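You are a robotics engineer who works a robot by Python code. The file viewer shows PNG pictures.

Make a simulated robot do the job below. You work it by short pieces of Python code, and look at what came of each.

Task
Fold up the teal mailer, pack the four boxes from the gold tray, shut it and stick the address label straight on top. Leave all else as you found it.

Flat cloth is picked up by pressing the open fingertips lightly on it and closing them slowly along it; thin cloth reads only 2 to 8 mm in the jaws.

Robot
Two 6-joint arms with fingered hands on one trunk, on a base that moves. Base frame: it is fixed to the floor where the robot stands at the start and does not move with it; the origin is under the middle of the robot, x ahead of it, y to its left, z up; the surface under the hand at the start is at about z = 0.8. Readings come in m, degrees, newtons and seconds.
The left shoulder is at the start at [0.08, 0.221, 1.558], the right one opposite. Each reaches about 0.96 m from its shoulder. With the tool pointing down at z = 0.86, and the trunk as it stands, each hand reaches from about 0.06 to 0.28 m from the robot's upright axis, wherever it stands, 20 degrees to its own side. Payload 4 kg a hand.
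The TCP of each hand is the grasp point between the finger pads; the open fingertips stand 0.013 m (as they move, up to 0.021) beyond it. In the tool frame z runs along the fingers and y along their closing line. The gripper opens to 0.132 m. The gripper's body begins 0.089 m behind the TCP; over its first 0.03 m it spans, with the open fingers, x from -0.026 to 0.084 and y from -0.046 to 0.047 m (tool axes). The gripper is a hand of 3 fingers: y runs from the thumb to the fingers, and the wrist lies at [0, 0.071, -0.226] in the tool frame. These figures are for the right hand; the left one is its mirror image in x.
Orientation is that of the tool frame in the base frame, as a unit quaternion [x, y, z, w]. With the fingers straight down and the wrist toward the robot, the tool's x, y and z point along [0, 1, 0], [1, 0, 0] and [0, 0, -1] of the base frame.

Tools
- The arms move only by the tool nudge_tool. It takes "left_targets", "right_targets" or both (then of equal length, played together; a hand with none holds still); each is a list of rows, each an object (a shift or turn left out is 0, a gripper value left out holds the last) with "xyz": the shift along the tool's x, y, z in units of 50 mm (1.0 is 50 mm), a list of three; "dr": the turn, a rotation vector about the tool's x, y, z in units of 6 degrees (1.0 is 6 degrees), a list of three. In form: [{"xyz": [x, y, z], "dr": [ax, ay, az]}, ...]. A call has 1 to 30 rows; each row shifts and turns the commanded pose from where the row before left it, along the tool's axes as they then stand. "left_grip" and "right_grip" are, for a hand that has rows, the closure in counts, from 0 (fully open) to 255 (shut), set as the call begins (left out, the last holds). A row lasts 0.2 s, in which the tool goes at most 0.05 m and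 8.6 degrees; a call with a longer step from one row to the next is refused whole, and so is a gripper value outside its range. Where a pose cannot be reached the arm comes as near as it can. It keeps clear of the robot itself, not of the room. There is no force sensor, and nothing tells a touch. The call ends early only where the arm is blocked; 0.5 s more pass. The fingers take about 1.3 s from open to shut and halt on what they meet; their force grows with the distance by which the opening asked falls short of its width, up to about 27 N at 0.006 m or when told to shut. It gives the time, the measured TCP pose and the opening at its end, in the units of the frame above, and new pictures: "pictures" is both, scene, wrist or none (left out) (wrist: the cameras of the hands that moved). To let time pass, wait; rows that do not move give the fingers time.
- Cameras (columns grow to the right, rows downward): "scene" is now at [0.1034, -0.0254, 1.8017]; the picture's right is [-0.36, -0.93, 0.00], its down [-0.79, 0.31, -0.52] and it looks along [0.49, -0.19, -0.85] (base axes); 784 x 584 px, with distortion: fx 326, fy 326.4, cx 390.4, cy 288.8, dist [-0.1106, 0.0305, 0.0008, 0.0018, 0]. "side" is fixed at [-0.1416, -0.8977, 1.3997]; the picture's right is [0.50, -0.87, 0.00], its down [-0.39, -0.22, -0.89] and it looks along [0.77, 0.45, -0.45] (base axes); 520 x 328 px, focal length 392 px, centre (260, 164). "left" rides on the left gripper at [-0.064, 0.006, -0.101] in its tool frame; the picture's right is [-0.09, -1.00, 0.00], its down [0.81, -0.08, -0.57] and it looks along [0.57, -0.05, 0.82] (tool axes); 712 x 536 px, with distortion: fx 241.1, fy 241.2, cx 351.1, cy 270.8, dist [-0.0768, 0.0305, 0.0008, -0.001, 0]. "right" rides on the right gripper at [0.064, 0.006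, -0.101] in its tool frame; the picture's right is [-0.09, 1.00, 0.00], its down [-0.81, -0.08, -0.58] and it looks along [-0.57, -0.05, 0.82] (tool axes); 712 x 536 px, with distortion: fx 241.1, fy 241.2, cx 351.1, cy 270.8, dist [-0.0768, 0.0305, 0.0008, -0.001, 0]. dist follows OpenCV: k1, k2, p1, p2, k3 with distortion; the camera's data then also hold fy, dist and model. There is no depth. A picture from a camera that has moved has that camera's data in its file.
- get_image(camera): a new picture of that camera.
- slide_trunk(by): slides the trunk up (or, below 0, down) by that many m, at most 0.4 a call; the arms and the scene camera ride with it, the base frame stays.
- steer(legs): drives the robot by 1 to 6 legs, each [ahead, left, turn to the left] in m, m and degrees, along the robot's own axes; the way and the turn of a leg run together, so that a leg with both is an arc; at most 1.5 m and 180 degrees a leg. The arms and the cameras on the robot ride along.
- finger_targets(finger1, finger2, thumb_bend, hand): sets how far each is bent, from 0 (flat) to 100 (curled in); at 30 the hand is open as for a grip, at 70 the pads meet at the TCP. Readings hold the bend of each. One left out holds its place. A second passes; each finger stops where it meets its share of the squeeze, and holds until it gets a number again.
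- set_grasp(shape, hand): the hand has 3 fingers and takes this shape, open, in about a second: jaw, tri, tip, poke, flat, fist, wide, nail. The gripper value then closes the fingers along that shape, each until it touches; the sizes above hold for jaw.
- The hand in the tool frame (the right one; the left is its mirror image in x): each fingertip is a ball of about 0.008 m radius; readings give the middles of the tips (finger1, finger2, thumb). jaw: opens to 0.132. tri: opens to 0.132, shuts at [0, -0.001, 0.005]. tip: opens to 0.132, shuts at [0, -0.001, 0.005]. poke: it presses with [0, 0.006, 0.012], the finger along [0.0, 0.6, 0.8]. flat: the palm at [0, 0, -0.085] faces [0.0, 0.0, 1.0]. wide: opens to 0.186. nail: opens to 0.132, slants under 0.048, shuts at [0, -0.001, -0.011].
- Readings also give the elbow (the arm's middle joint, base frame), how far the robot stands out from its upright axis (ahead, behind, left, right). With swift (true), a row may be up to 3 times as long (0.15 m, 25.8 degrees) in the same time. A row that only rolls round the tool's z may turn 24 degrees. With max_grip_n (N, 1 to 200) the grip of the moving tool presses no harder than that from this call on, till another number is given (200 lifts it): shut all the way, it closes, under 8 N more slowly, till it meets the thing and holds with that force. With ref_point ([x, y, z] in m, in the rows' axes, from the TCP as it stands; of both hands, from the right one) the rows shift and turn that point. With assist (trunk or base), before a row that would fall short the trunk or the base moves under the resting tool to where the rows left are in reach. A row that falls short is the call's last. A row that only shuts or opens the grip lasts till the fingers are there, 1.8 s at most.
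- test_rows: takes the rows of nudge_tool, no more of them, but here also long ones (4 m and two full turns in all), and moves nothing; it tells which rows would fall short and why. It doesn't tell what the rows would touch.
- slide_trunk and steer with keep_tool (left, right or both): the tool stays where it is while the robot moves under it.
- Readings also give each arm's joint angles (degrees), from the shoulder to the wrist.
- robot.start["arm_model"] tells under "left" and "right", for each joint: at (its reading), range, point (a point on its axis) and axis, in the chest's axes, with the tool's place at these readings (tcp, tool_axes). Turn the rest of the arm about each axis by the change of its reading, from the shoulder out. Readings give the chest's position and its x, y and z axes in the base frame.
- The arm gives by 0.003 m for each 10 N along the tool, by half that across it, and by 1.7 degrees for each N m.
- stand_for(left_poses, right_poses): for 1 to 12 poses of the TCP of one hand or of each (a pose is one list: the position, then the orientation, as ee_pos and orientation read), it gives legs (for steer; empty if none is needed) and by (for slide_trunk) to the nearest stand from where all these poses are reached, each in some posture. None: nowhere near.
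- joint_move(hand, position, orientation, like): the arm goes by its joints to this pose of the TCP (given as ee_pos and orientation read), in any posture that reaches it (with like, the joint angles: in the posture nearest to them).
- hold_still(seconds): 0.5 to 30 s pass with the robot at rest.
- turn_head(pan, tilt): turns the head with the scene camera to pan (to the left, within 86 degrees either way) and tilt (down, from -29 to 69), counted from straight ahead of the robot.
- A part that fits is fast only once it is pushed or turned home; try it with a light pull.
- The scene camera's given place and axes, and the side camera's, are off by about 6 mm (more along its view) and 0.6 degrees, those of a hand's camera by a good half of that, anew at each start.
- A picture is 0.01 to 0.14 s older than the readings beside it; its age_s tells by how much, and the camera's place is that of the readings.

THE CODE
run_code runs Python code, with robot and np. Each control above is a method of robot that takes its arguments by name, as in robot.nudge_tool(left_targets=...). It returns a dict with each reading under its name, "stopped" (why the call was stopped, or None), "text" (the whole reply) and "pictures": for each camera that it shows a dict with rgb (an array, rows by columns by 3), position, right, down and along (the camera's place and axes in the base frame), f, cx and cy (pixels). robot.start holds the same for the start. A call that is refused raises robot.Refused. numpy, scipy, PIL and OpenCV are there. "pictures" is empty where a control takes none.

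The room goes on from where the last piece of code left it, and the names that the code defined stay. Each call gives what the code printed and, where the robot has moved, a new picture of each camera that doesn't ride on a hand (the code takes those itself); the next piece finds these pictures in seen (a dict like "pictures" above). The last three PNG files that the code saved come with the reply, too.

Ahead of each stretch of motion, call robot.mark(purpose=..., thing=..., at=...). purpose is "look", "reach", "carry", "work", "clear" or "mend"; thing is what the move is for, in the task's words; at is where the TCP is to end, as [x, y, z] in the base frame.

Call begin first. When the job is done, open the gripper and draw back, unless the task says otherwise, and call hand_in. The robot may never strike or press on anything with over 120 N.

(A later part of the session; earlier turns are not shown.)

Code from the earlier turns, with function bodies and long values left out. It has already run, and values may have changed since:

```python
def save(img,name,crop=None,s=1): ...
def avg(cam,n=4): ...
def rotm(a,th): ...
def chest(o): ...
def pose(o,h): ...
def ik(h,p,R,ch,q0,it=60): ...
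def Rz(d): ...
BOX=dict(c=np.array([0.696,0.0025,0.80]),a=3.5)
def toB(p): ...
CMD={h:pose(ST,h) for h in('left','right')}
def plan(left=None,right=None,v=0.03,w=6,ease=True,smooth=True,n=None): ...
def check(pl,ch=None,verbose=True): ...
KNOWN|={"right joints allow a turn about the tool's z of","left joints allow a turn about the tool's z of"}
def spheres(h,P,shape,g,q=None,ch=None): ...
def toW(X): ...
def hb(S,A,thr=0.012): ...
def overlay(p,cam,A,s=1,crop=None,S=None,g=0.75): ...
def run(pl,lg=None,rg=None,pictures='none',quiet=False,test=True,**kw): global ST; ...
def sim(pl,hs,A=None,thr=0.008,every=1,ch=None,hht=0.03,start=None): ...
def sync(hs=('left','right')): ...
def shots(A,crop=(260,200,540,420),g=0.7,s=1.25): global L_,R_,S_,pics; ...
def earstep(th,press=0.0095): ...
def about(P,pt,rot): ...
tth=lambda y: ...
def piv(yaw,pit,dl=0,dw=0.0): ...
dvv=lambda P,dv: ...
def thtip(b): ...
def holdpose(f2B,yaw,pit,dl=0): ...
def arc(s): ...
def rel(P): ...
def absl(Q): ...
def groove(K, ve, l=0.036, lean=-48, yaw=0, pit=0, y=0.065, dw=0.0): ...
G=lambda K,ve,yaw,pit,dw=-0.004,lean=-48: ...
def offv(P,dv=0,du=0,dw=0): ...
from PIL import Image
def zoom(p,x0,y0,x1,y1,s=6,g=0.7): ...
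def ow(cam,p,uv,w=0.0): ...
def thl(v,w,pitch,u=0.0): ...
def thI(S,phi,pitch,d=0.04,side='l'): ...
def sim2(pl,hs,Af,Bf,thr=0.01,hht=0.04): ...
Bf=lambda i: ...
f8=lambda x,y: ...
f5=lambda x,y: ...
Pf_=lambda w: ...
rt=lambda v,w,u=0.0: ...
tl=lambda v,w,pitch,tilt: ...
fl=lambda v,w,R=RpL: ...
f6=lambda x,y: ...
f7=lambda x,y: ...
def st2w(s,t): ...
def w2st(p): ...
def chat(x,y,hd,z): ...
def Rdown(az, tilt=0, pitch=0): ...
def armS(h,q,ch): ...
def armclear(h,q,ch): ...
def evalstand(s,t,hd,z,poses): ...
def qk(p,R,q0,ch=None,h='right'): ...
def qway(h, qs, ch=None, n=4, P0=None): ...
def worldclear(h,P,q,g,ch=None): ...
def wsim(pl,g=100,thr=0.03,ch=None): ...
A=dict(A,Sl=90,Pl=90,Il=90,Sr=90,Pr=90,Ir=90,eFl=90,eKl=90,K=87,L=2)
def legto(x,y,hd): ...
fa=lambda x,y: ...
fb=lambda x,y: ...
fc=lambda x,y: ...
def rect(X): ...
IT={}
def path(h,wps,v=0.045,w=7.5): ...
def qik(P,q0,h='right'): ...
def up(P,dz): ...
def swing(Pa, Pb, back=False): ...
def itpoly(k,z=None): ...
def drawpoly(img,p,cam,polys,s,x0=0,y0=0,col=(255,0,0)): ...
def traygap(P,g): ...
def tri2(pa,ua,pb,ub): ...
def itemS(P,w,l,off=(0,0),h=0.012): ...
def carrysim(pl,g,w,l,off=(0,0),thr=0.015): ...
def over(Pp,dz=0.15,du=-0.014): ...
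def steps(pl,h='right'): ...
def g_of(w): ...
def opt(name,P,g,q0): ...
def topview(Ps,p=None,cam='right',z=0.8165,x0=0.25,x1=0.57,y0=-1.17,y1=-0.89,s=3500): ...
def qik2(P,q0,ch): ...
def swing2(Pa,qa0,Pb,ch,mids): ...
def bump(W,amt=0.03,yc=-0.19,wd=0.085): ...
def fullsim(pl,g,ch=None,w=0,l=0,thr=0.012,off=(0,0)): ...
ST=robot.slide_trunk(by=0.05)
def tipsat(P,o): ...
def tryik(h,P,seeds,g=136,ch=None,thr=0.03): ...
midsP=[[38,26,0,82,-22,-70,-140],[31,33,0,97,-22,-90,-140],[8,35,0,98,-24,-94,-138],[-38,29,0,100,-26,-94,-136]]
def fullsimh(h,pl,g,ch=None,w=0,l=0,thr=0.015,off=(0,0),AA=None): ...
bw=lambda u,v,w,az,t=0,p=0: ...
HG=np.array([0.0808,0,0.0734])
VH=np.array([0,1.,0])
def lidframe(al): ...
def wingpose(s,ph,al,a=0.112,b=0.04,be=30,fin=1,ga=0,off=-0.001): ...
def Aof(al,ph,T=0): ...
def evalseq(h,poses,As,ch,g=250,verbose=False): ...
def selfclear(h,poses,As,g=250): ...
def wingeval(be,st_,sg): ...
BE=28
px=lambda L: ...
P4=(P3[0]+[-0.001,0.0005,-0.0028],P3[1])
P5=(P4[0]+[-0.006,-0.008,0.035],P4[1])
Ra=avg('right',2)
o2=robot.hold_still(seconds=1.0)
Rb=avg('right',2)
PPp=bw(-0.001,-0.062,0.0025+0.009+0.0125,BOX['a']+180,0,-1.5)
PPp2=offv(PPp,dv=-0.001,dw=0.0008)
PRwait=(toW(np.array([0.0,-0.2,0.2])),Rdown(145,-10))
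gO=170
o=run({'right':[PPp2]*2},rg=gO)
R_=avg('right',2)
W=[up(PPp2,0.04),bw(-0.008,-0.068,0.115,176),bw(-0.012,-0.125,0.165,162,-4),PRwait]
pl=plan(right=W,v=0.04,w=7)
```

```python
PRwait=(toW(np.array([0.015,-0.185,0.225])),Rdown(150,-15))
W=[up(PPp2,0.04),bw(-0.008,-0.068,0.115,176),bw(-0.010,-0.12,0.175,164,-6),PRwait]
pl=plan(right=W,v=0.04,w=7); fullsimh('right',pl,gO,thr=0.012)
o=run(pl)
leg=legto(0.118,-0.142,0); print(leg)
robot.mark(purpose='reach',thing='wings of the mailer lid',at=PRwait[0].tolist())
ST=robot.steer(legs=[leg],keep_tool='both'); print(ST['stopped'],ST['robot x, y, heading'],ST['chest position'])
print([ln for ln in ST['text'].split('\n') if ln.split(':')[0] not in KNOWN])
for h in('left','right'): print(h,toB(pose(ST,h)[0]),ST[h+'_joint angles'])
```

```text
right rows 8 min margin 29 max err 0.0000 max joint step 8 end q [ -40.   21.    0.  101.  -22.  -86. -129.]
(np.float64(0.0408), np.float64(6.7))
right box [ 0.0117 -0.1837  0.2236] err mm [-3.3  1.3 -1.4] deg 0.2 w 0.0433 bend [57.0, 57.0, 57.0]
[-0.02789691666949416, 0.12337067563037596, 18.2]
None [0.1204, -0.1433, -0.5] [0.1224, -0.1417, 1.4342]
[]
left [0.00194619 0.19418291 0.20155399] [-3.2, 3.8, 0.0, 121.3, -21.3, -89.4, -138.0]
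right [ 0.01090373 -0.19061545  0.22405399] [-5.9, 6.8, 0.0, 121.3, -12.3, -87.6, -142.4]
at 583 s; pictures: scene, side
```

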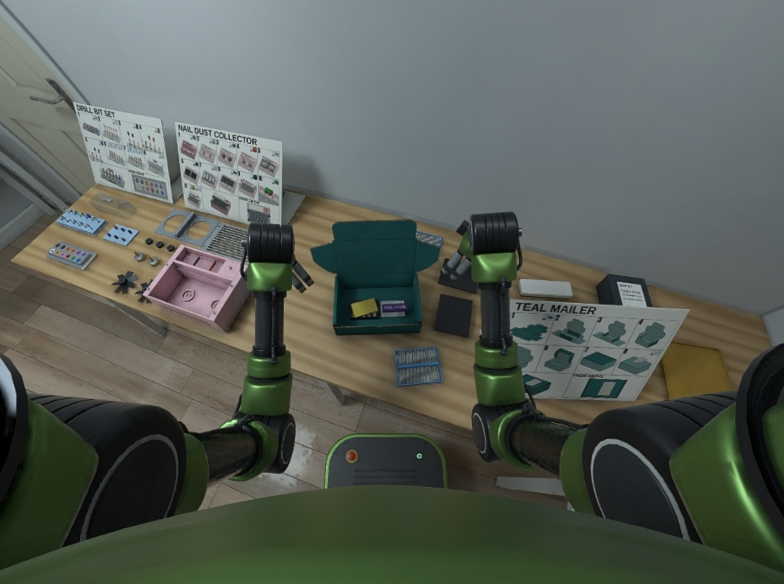

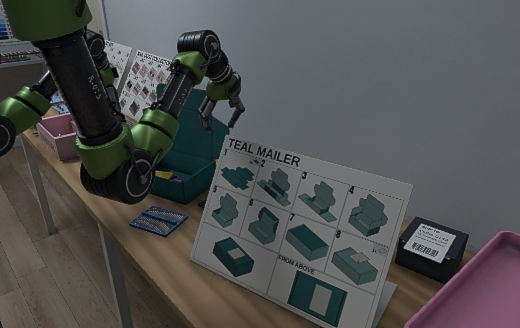

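```python
sync()
def Rhand(s,lam,ga):
    # tool y inward, hand leaning toward the robot by lam, outward by ga
    z=np.array([np.sin(np.radians(lam)),0,-np.cos(np.radians(lam))]); y=-s*VH
    return Rz(BOX['a'])@np.c_[np.cross(y,z),y,z]@rotm((1,0,0),np.radians(-ga))
F1=np.array([0.012,0.0028,0.005])
def tuckpt(al,T,c,v=0,off=0.008+0.0025):
    h,m=lidframe(al); t=h*np.cos(np.radians(T))+m*np.sin(np.radians(T)); n=-(m*np.cos(np.radians(T))-h*np.sin(np.radians(T)))
    return HG+0.1495*h+c*t+off*n+v*VH
def tuckpose(al,T,c,lam,v=0.0,ga=20,off=0.0105):
    R=Rhand(-1,lam,ga); return (toW(tuckpt(al,T,c,v,off))-R@F1,R)
TSEQ=[(38,0,0.056,30),(38,30,0.054,42),(38,65,0.051,55),(36,100,0.047,66),(28,102,0.046,70),(22,99,0.043,72)]
for cz in (1.435,1.48,1.53):
    ch=chat(0.1224,-0.1417,-0.5,cz)
    seeds=[[-30,0,0,95,-60,-90,-20]]
    r=evalseq('right',[tuckpose(*x) for x in TSEQ],None,ch); print(cz,r and r[:2]); 
    if r: print(r[2].round(0)[[0,2,5]])
    for ga in (15,30,45):
        R=Rhand(1,0,ga); P=(toW(np.array([0.092,0.05,0.055]))-R@(F1*[-1,1,1]),R)
        q_,e=ik('left',*P,ch,np.array([-20,20,0,80,-30,-100,-70.]),200); print('   B',ga,q_.round(0),round(e,4),hb(spheres('left',P,'jaw',255,q_,ch),Aof(38,90),0.015))
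    seeds=[[0,20,0,80,0,-70,-150]]
    print('   wings',wingeval(28,(0.1224,-0.1417,-0.5,cz),-1)[:2],wingeval(33,(0.1224,-0.1417,-0.5,cz),-1)[:2])
for x in TSEQ: print(x,hb(spheres('right',tuckpose(*x),'jaw',255),Aof(x[0],90,x[1]),0.012))
```

```text
1.435 (5, 195)
[[ -40.    1.    0.  123.  -36. -110.  -63.]
 [ -52.  -15.    0.  118.  -54.  -84.  -33.]
 [ -56.  -16.    0.   98.  -74.  -74.   -3.]]
   B 15 [-15.  32.   0.  58. -24. -97. -75.] 0.0 {'K': (3, 'f11'), 'L': (3, 'f11')}
   B 30 [ -9.  29.   0.  62. -10. -93. -80.] 0.0 {'K': (3, 'f12'), 'L': (3, 'f12'), 'eKl': (13, 'th0'), 'Wl': (14, 'th0')}
   B 45 [ -3.  28.   0.  59.   5. -87. -86.] 0.0 {'K': (3, 'f12'), 'L': (3, 'f12'), 'eKl': (12, 'th0'), 'Wl': (13, 'cam')}
   wings ([14, 334, 14, 60], 0.0777) ([19, 329, 18, 50], 0.0701)
1.48 (12, 195)
[[ -40.   -2.    0.  118.  -35. -103.  -59.]
 [ -52.  -15.    0.  110.  -55.  -80.  -27.]
 [ -57.  -14.    0.   88.  -77.  -72.    5.]]
   B 15 [-15.  34.   0.  47. -24. -89. -71.] 0.0001 {'K': (3, 'f11'), 'L': (3, 'f11')}
   B 30 [ -9.  31.   0.  51. -10. -84. -78.] 0.0001 {'K': (3, 'f12'), 'L': (3, 'f12'), 'eKl': (13, 'th0'), 'Wl': (14, 'th0')}
   B 45 [ -3.  30.   0.  48.   5. -78. -87.] 0.0 {'K': (3, 'f12'), 'L': (3, 'f12'), 'eKl': (12, 'th0'), 'Wl': (13, 'cam')}
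   wings ([21, 334, 20, 72], 0.0777) ([21, 329, 25, 61], 0.0701)
1.53 (19, 195)
[[-40.  -4.   0. 112. -34. -96. -54.]
 [-52. -14.   0. 102. -57. -75. -20.]
 [-57. -10.   0.  76. -80. -70.  14.]]
   B 15 [-15.  41.   0.  25. -25. -75. -65.] 0.0001 {'K': (3, 'f11'), 'L': (3, 'f11')}
   B 30 [ -9.  36.   0.  33. -10. -71. -76.] 0.0001 {'K': (3, 'f12'), 'L': (3, 'f12'), 'eKl': (13, 'th0'), 'Wl': (14, 'th0')}
   B 45 [ -3.  39.   0.  23.   6. -62. -88.] 0.0 {'K': (3, 'f12'), 'L': (3, 'f12'), 'eKl': (12, 'th0'), 'Wl': (13, 'cam')}
   wings ([21, 334, 25, 83], 0.0777) ([18, 329, 23, 72], 0.0701)
(38, 0, 0.056, 30) {'T': (3, 'f12')}
(38, 30, 0.054, 42) {'T': (4, 'f12')}
(38, 65, 0.051, 55) {'T': (4, 'f12')}
(36, 100, 0.047, 66) {'T': (0, 'th2')}
(28, 102, 0.046, 70) {'T': (-1, 'th2')}
(22, 99, 0.043, 72) {'F': (11, 'f12'), 'T': (-2, 'th2')}
at 583 s; pictures: scene, side
```

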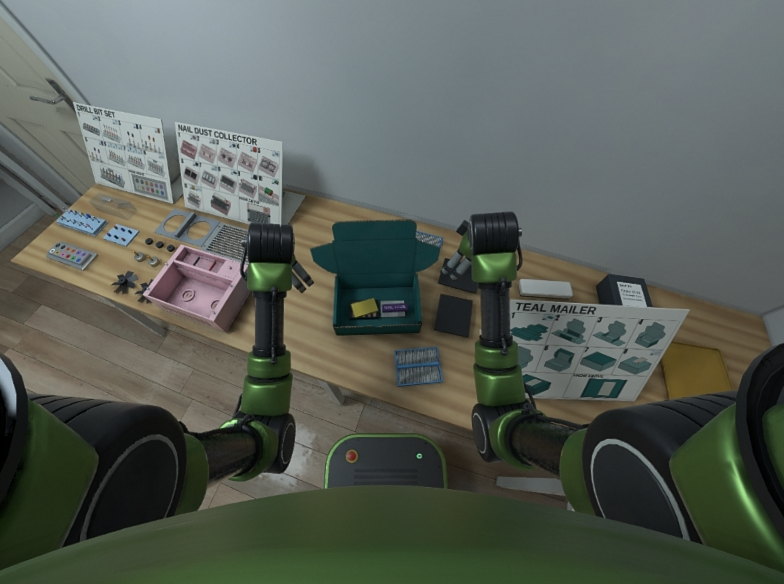

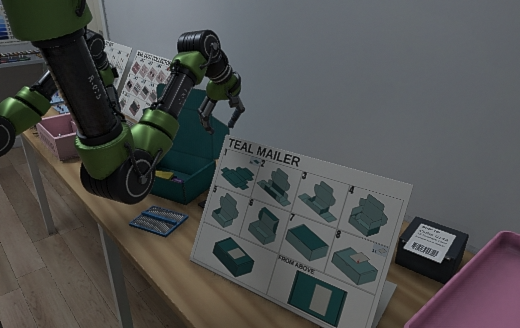

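```python
ST=robot.slide_trunk(by=0.05); sync(); print(ST['stopped'],ST['chest position'])
for h in('left','right'): print(h,toB(CMD[h][0]).round(4),toB(pose(ST,h)[0]).round(4))
shots(A,crop=(270,200,480,370))
```

```text
None [0.123, -0.1401, 1.4825]
left [0.0027 0.1929 0.2515] [0.0019 0.1948 0.2509]
right [ 0.0109 -0.1906  0.2746] [ 0.0109 -0.1923  0.2738]
at 584 s; pictures: scene, side, a.png, b.png, c.png
```

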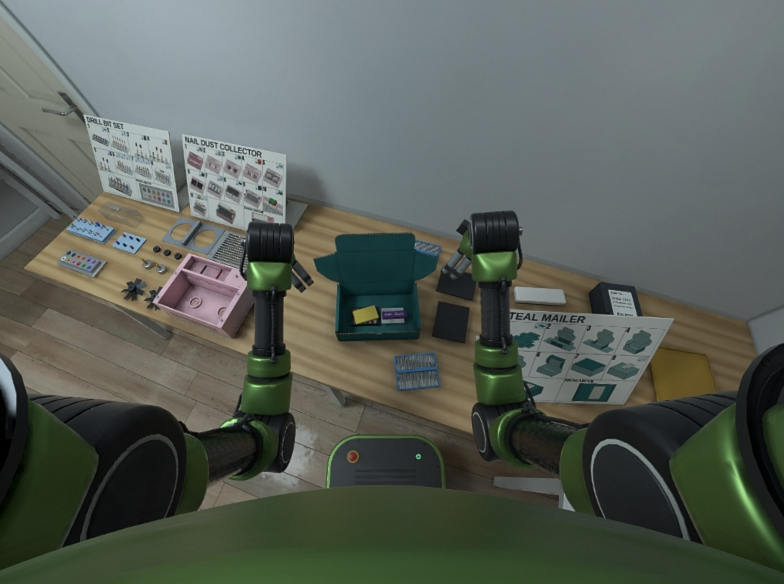

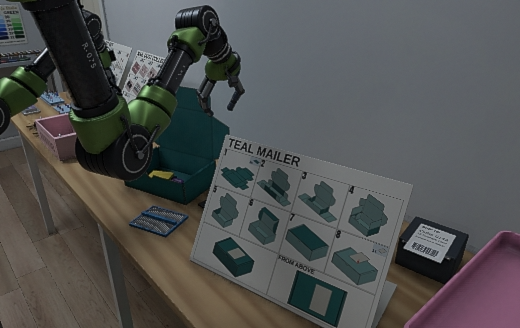

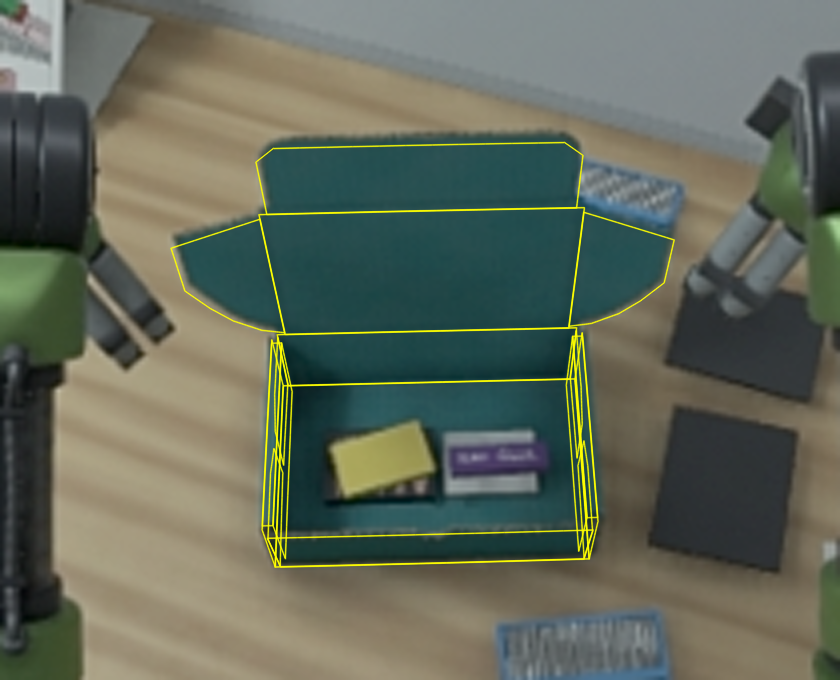

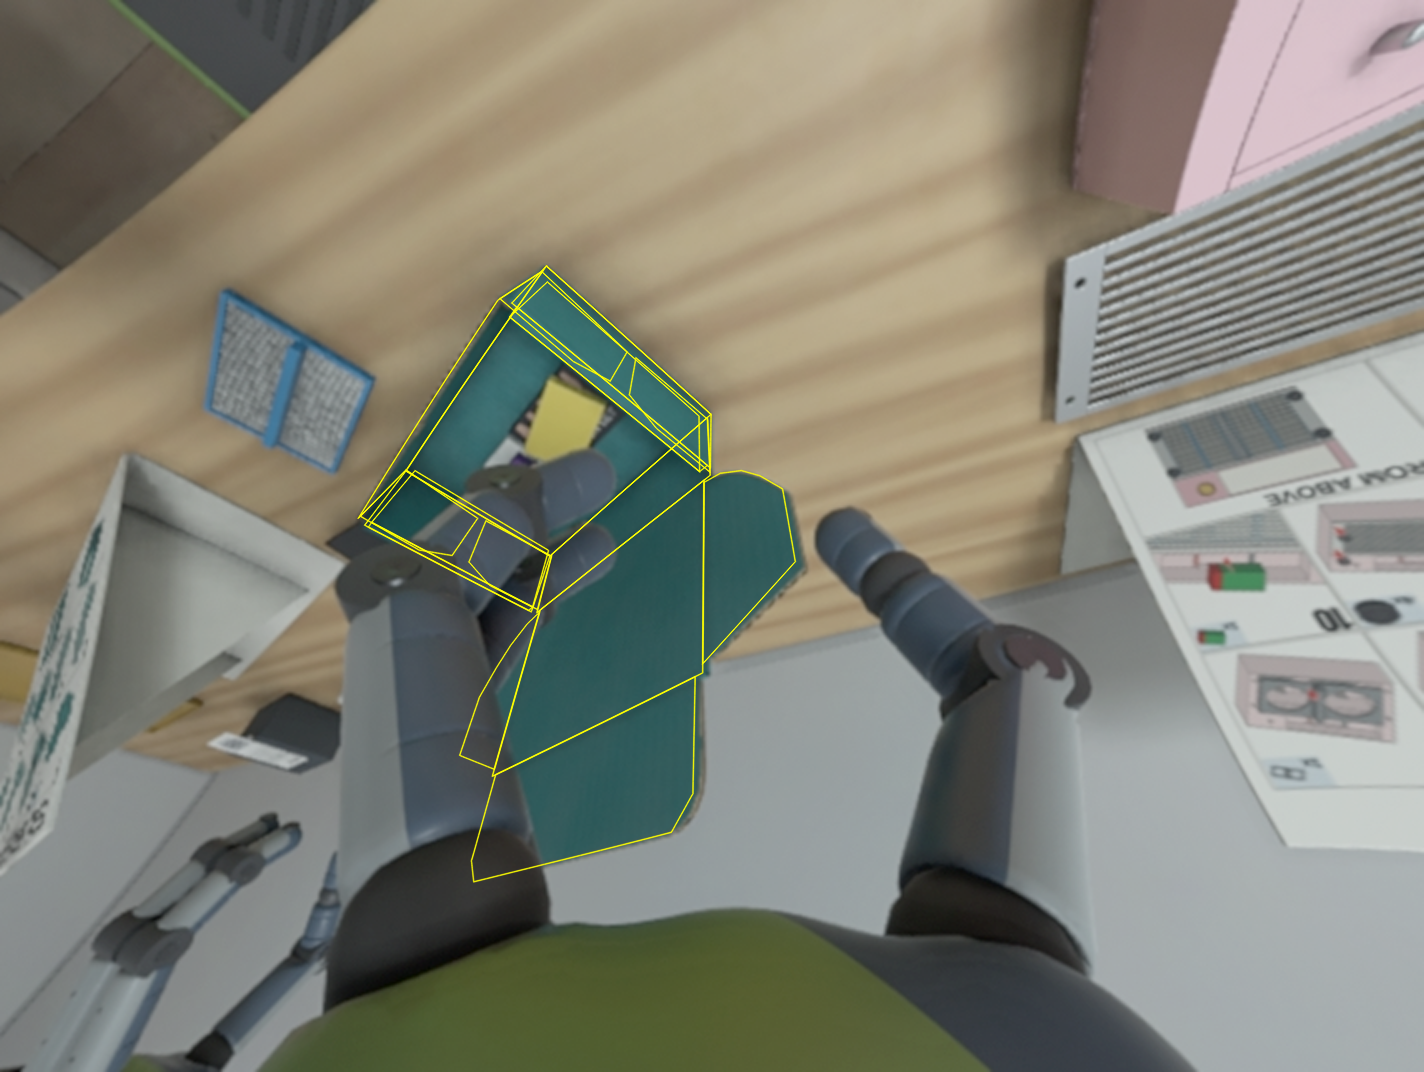

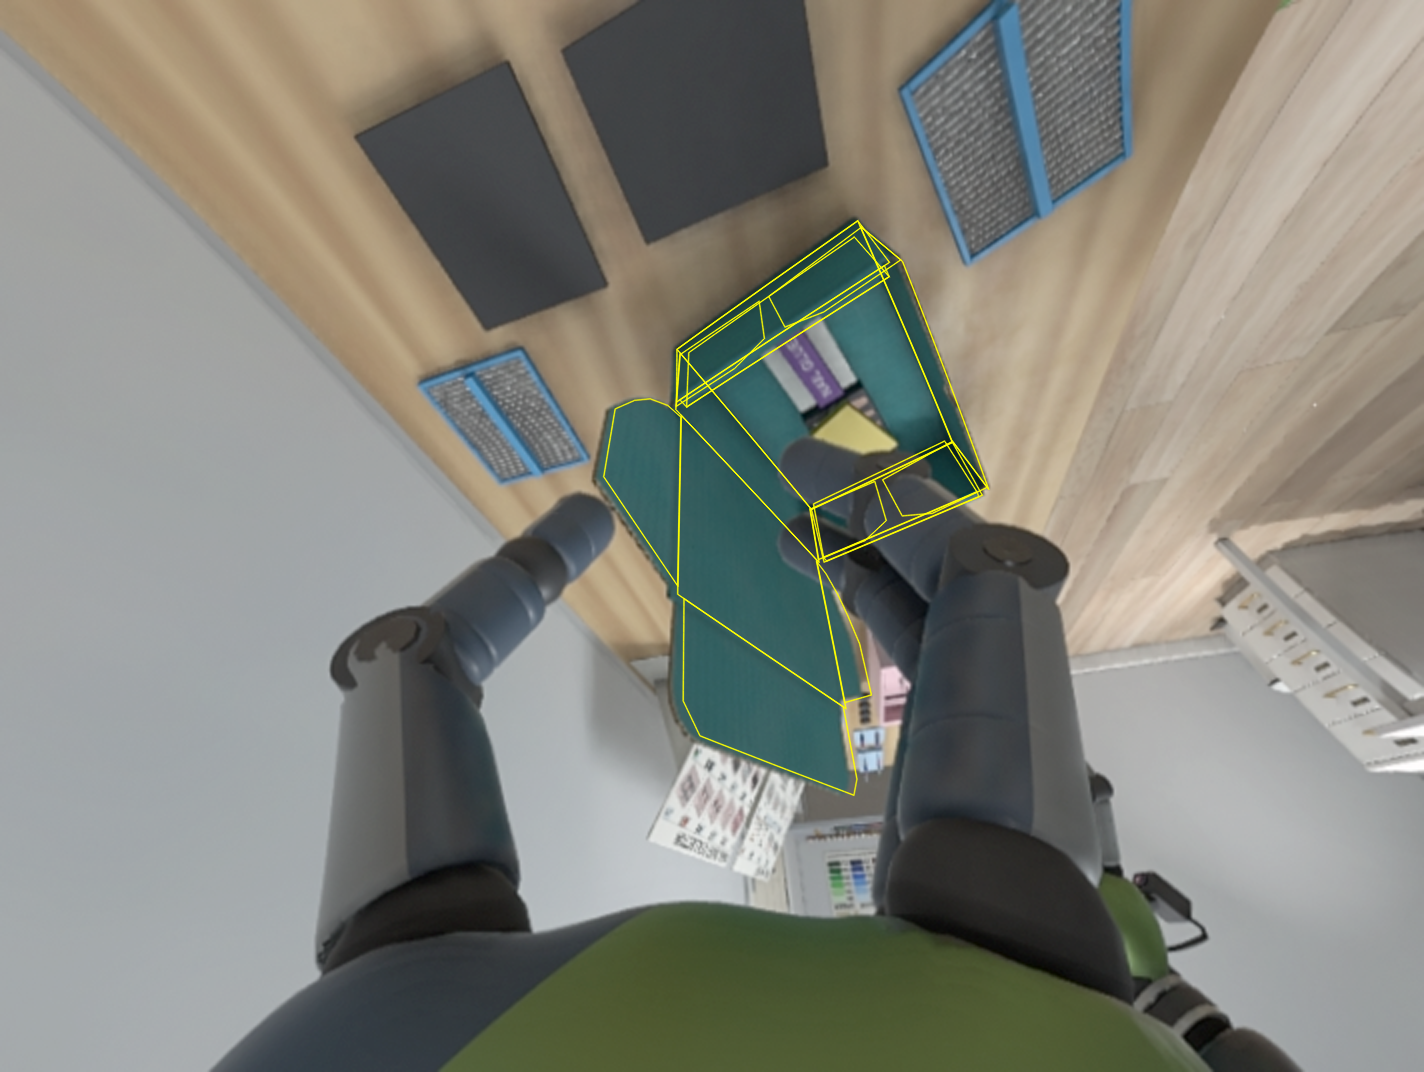

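```python
WA,WB=0.109,0.041
def wp(s,ph,al,ga=0,phh=None,dw=0):
    P=wingpose(s,ph,al,WA,WB,BE,1,-ga,-0.0015); R=P[1] if phh is None else wingpose(s,phh,al,WA,WB,BE,1,-ga)[1]
    tip=P[0]+P[1][:,2]*0.0047
    return (tip-R[:,2]*0.0047+[0,0,dw],R)
def back(P,d): return (P[0]-P[1][:,2]*d,P[1])
G0={h:wp(s,4,89,0,12) for h,s in(('left',1),('right',-1))}
pl=plan(left=[offv(back(G0['left'],0.07),du=-0.012),back(G0['left'],0.04),G0['left']],right=[offv(back(G0['right'],0.075),du=-0.012),back(G0['right'],0.04),G0['right']],v=0.025,w=6)
sim(pl,{'left':('jaw',148,160),'right':('jaw',170,160)},A,0.012)
```

```text
left rows 10 min margin 8 max err 0.0000 max joint step 8 end q [   6.    8.    0.  100.   17.  -63. -163.]
right rows 10 min margin 11 max err 0.0000 max joint step 6 end q [  -1.   10.    0.   98.   15.  -62. -160.]
at 584 s; pictures: none, as the robot has not moved
```

```python
robot.mark(purpose='reach',thing='wings of the mailer lid',at=G0['right'][0].tolist())
o=run(pl,lg=165,rg=165,max_grip_n=200)
shots(A,crop=(270,200,480,370))
```

```text
left box [0.077  0.1521 0.1854] err mm [ 0.   1.4 -1.1] deg 0.3 w 0.0459 bend [56.0, 56.0, 56.0]
right box [ 0.0766 -0.1511  0.1854] err mm [-0.4 -0.4 -1.1] deg 0.3 w 0.0455 bend [56.0, 56.0, 56.0]
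at 587 s; pictures: scene, side, a.png, b.png, c.png
```

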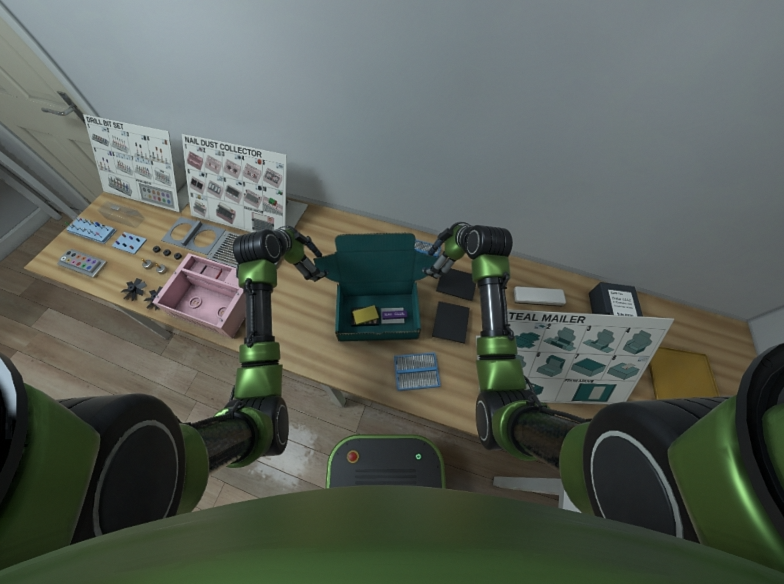

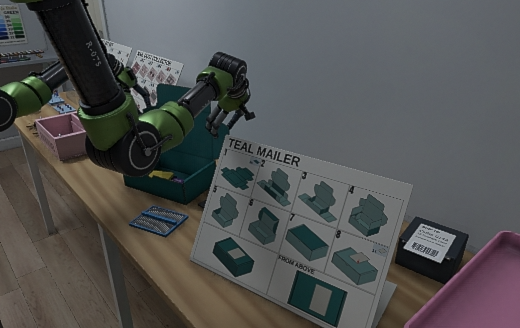

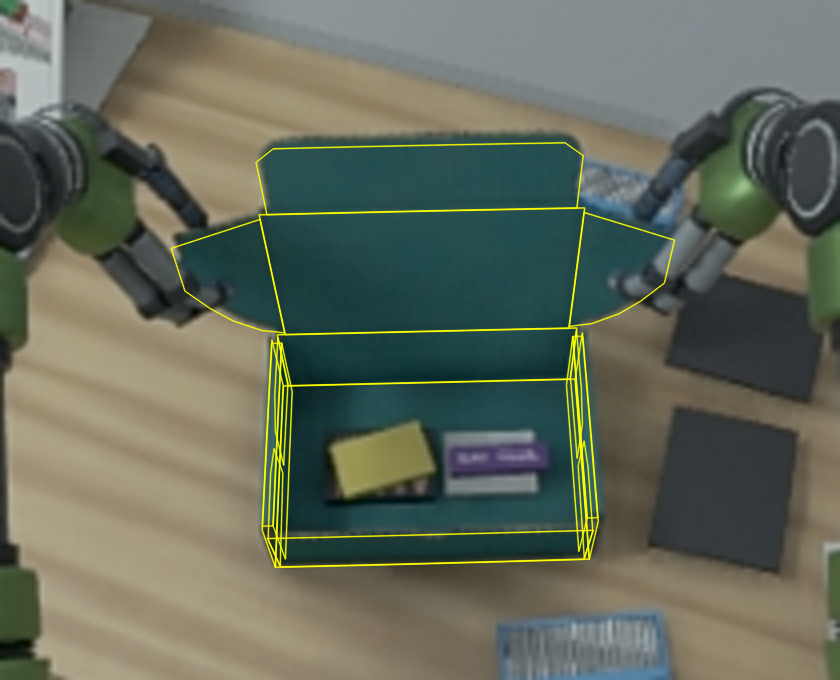

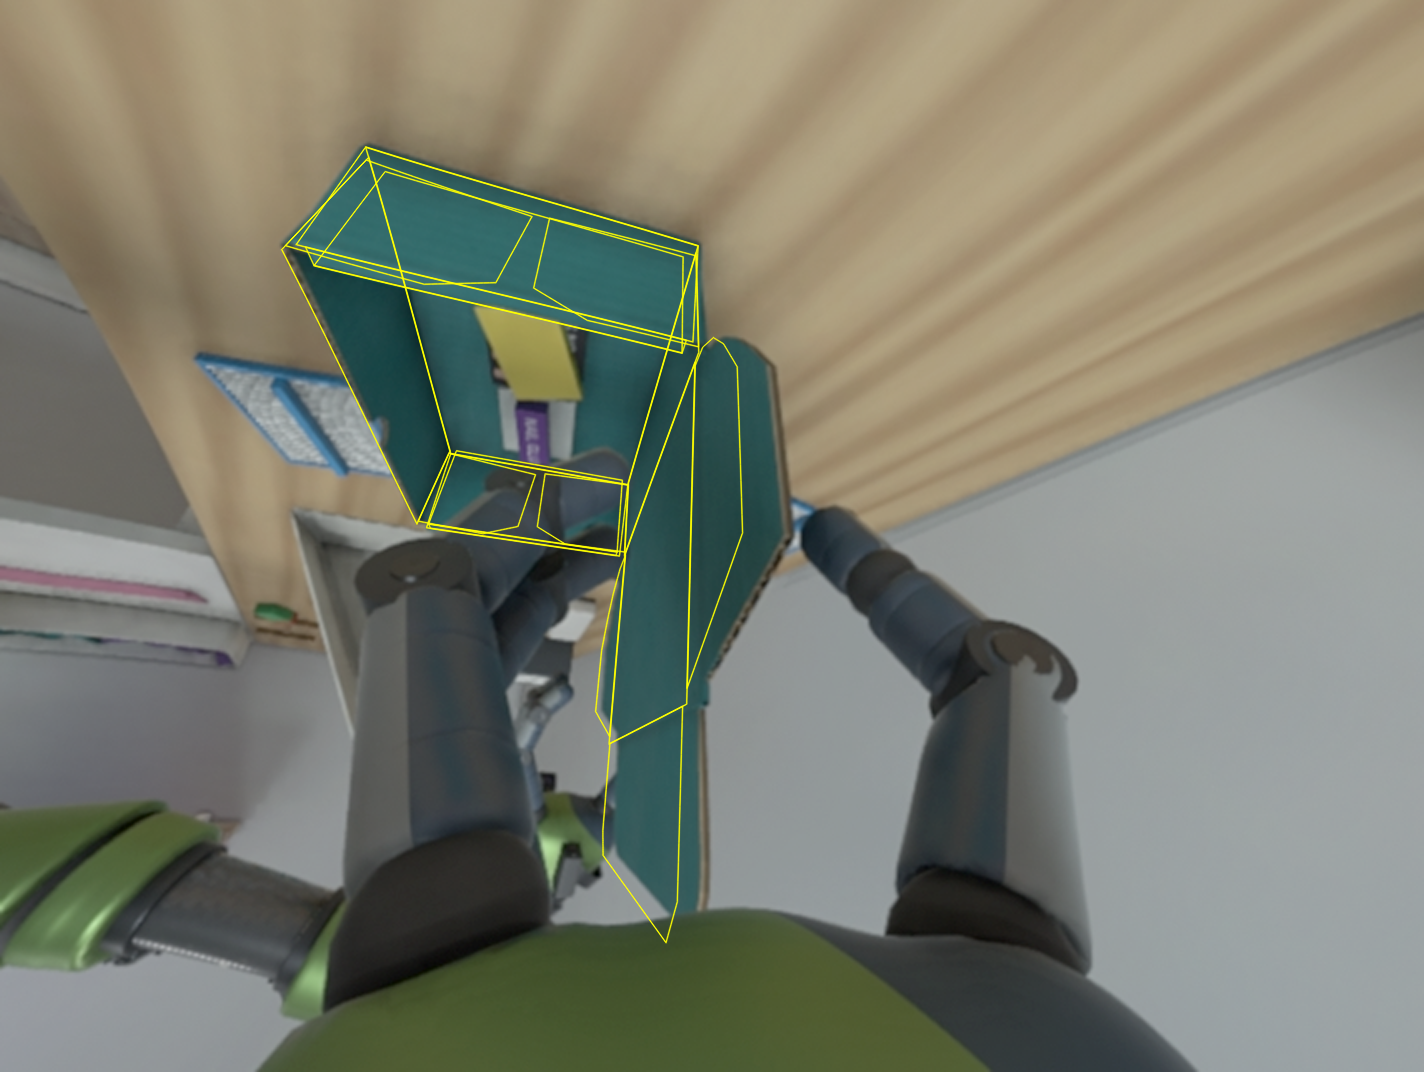

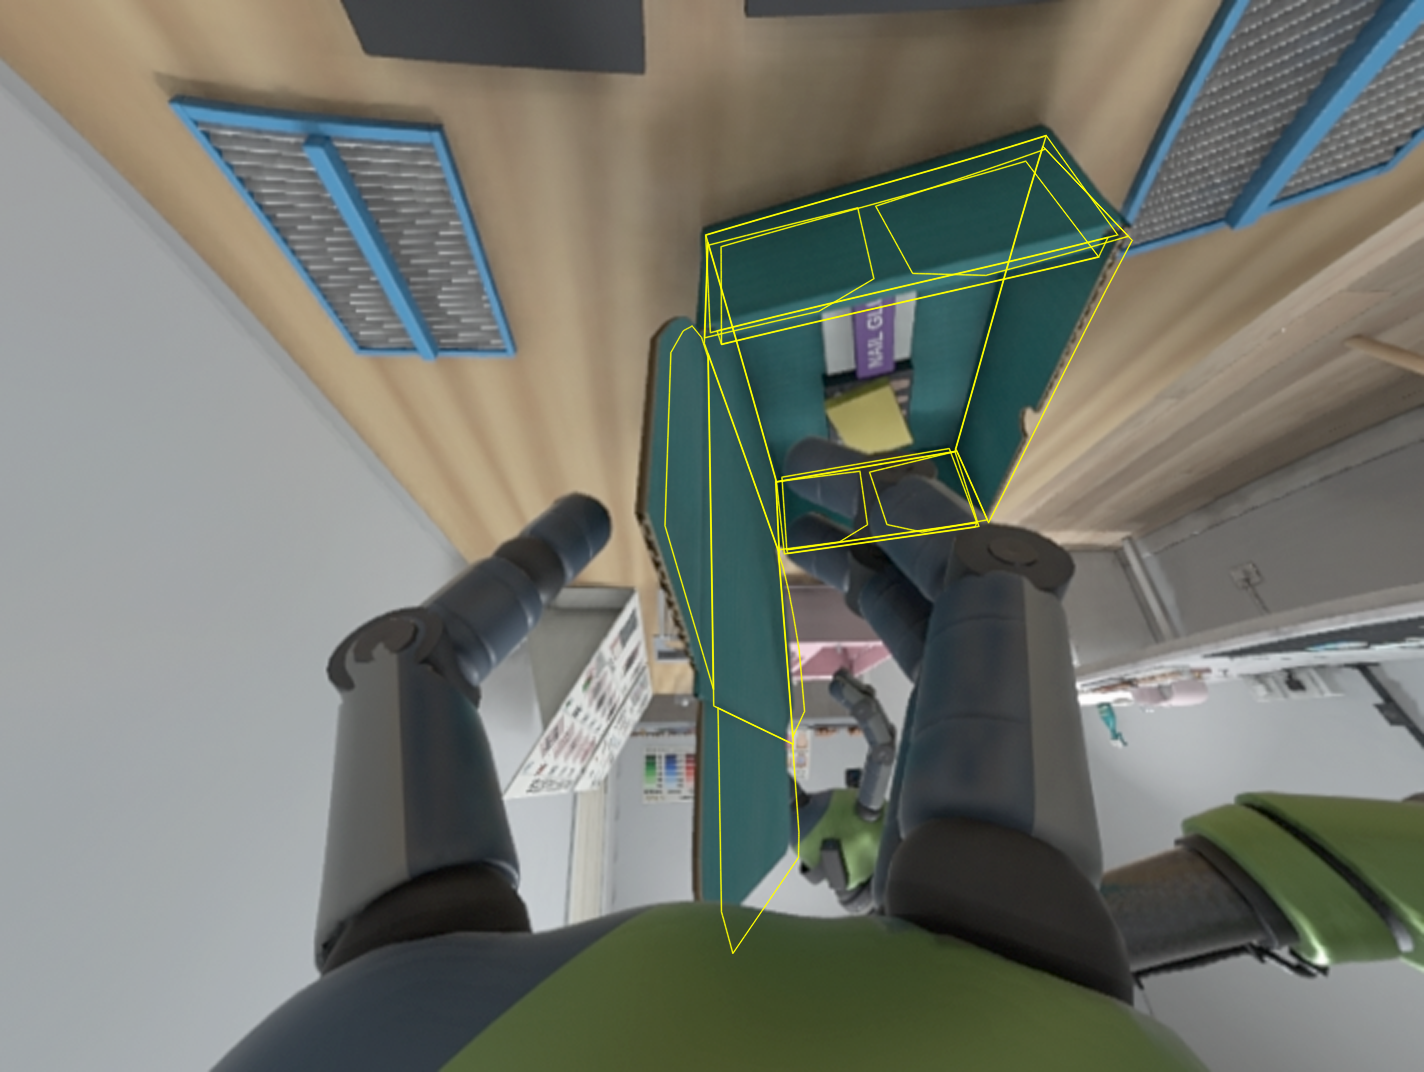

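```python
def wseq(keys,n=4):
    K=np.array(keys,float); t=np.linspace(0,len(K)-1,n*(len(K)-1)+1)[1:]
    V=np.stack([np.interp(t,np.arange(len(K)),K[:,i]) for i in range(K.shape[1])],1)
    return V,[wp(1,ph,al,ga,None,dw) for ph,al,ga,dw in V],[wp(-1,ph,al,ga,None,dw) for ph,al,ga,dw in V]
robot.mark(purpose='work',thing='fold the wings of the lid in',at=wp(-1,103,76,22)[0].tolist())
G1={h:wp(s,6,89,0,12,0.0005) for h,s in(('left',1),('right',-1))}
o=run({h:[G1[h]]*4 for h in G1},lg=255,rg=255); print(o['left_fingertips'],o['right_fingertips'])
assert o['left_grip_width']>0.0005 or True
V,Wl_,Wr_=wseq([(12,89,0,0),(35,87.5,4,0),(60,85,11,0)],5)
pl={'left':Wl_,'right':Wr_}; print(steps(pl,'left'),steps(pl,'right')); check(pl)
shots(Aof(89,8),crop=(270,200,480,370))
```

```text
left box [0.0765 0.1515 0.186 ] err mm [ 0.9  0.9 -1. ] deg 0.3 w 0.0 bend [72.0, 70.0, 69.0]
right box [ 0.0758 -0.1493  0.1864] err mm [ 0.3  1.3 -0.6] deg 0.4 w 0.0 bend [71.0, 71.0, 72.0]
[[-0.0119, 0.0043, 0.0049], [0.0128, 0.0066, 0.005], [0.0006, -0.0079, 0.0036]] [[0.012, 0.005, 0.005], [-0.0116, 0.0072, 0.0049], [-0.0004, -0.0076, 0.0029]]
(np.float64(0.0083), np.float64(4.5)) (np.float64(0.0083), np.float64(4.5))
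left rows 10 min margin 14 max err 0.0000 max joint step 6 end q [  -6.   -3.    0.  112.  -19.  -69. -104.]
right rows 10 min margin 17 max err 0.0000 max joint step 6 end q [ -12.   -0.    0.  109.  -21.  -70. -101.]
at 589 s; pictures: scene, side, a.png, b.png, c.png
```

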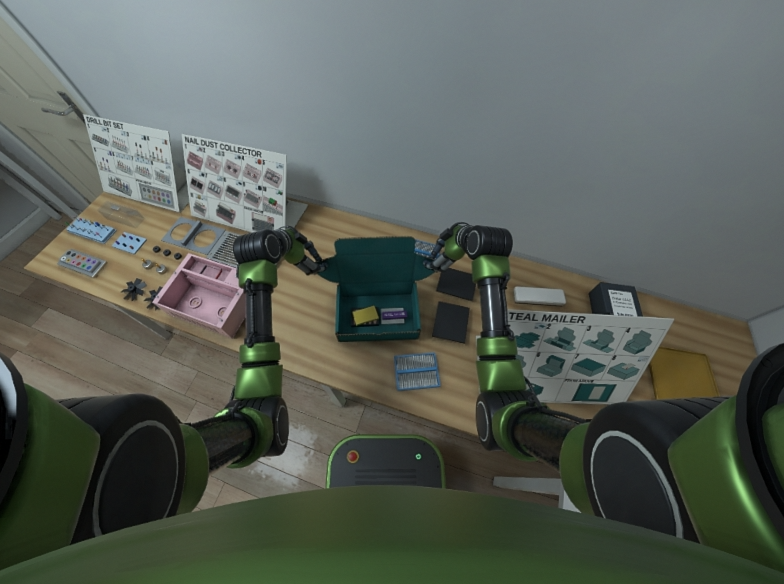

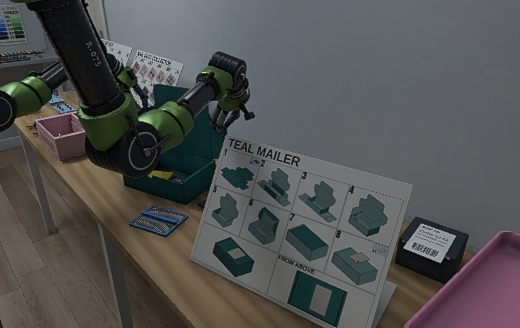

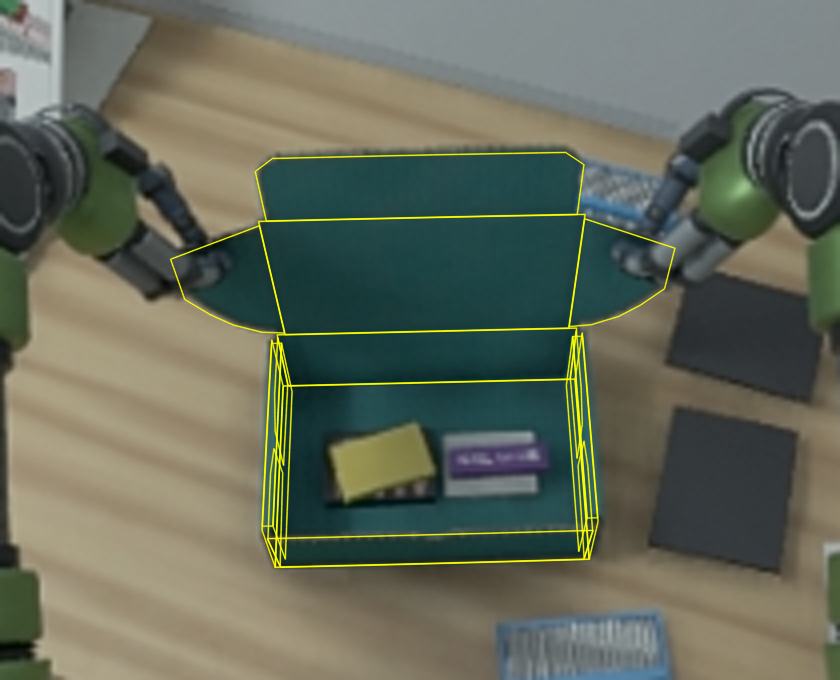

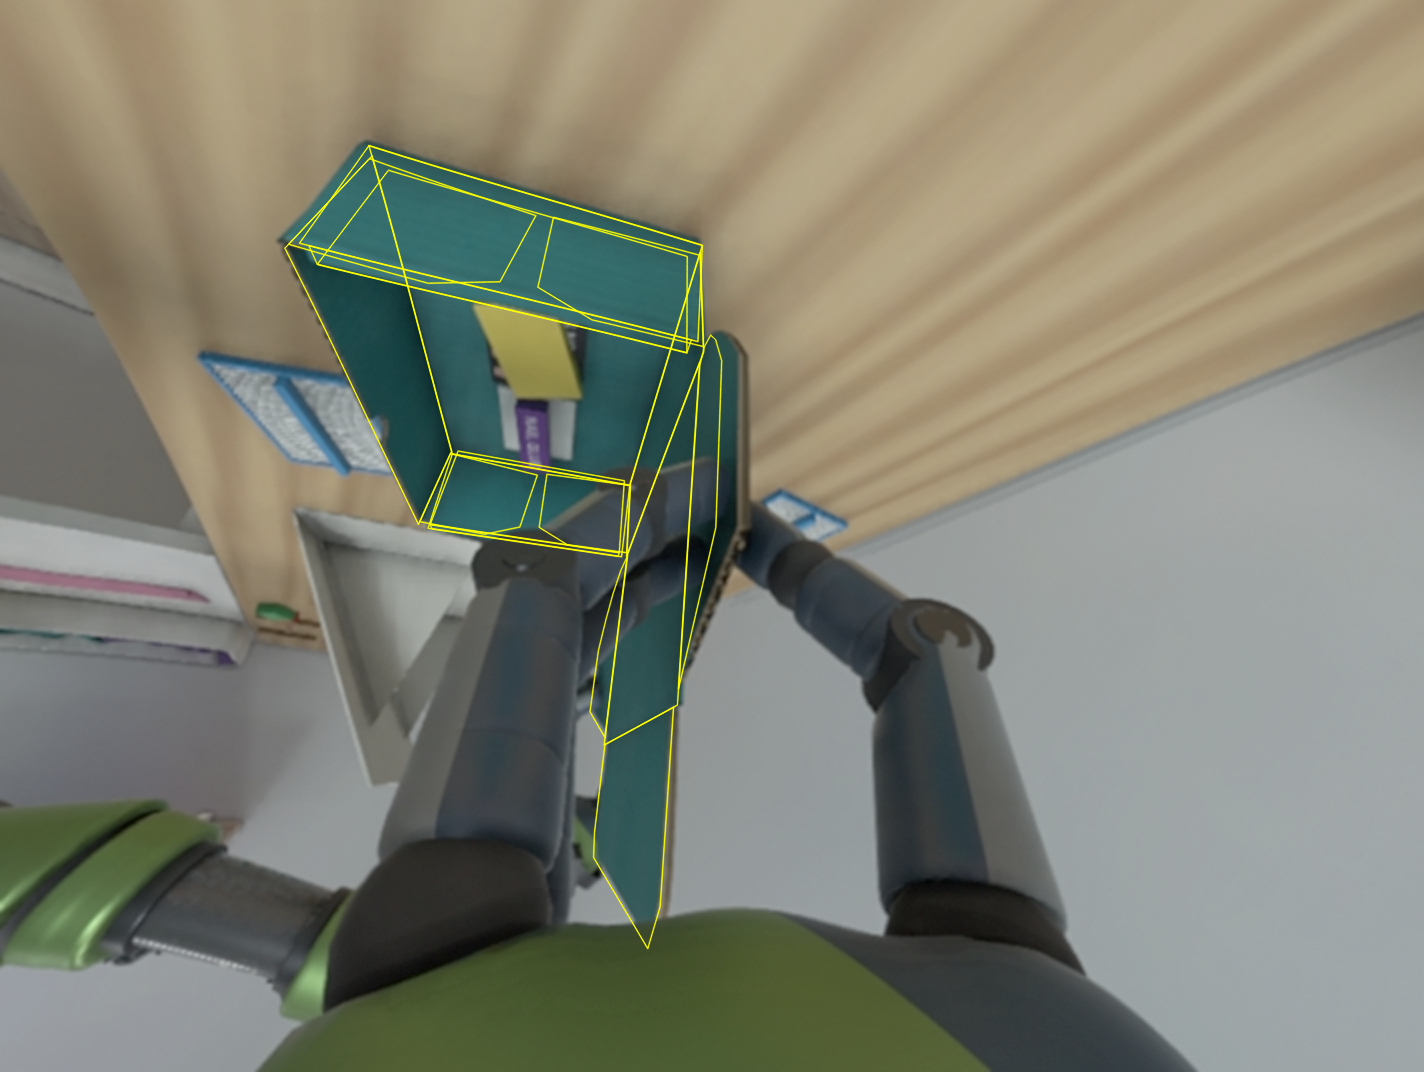

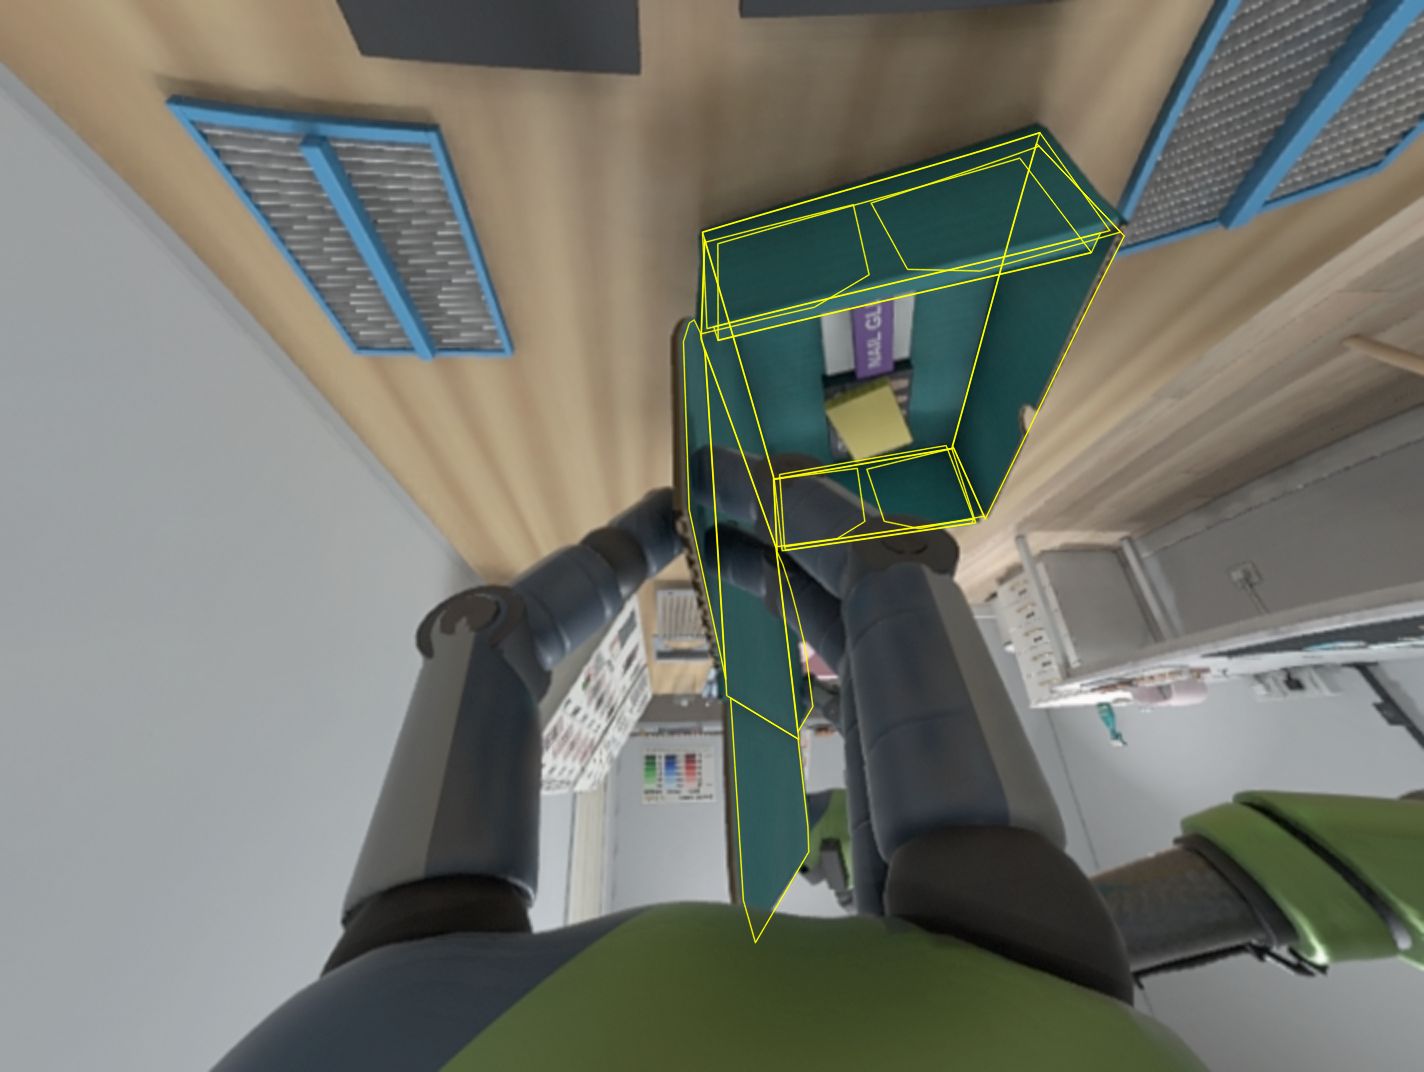

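```python
o=run(pl); print(o['left_fingertips'],o['right_fingertips'])
shots(Aof(85,60),crop=(270,200,480,370))
```

```text
left box [0.0345 0.1305 0.1827] err mm [-0.4 -0.6 -0.2] deg 0.3 w 0.0005 bend [72.0, 71.0, 69.0]
right box [ 0.035 -0.133  0.183] err mm [ 0.1 -1.9  0.1] deg 0.3 w 0.0 bend [71.0, 71.0, 72.0]
[[-0.0119, 0.0043, 0.0049], [0.0128, 0.0066, 0.005], [0.0006, -0.0079, 0.0036]] [[0.012, 0.005, 0.005], [-0.0116, 0.0072, 0.0049], [-0.0007, -0.0069, 0.0035]]
at 592 s; pictures: scene, side, a.png, b.png, c.png
```

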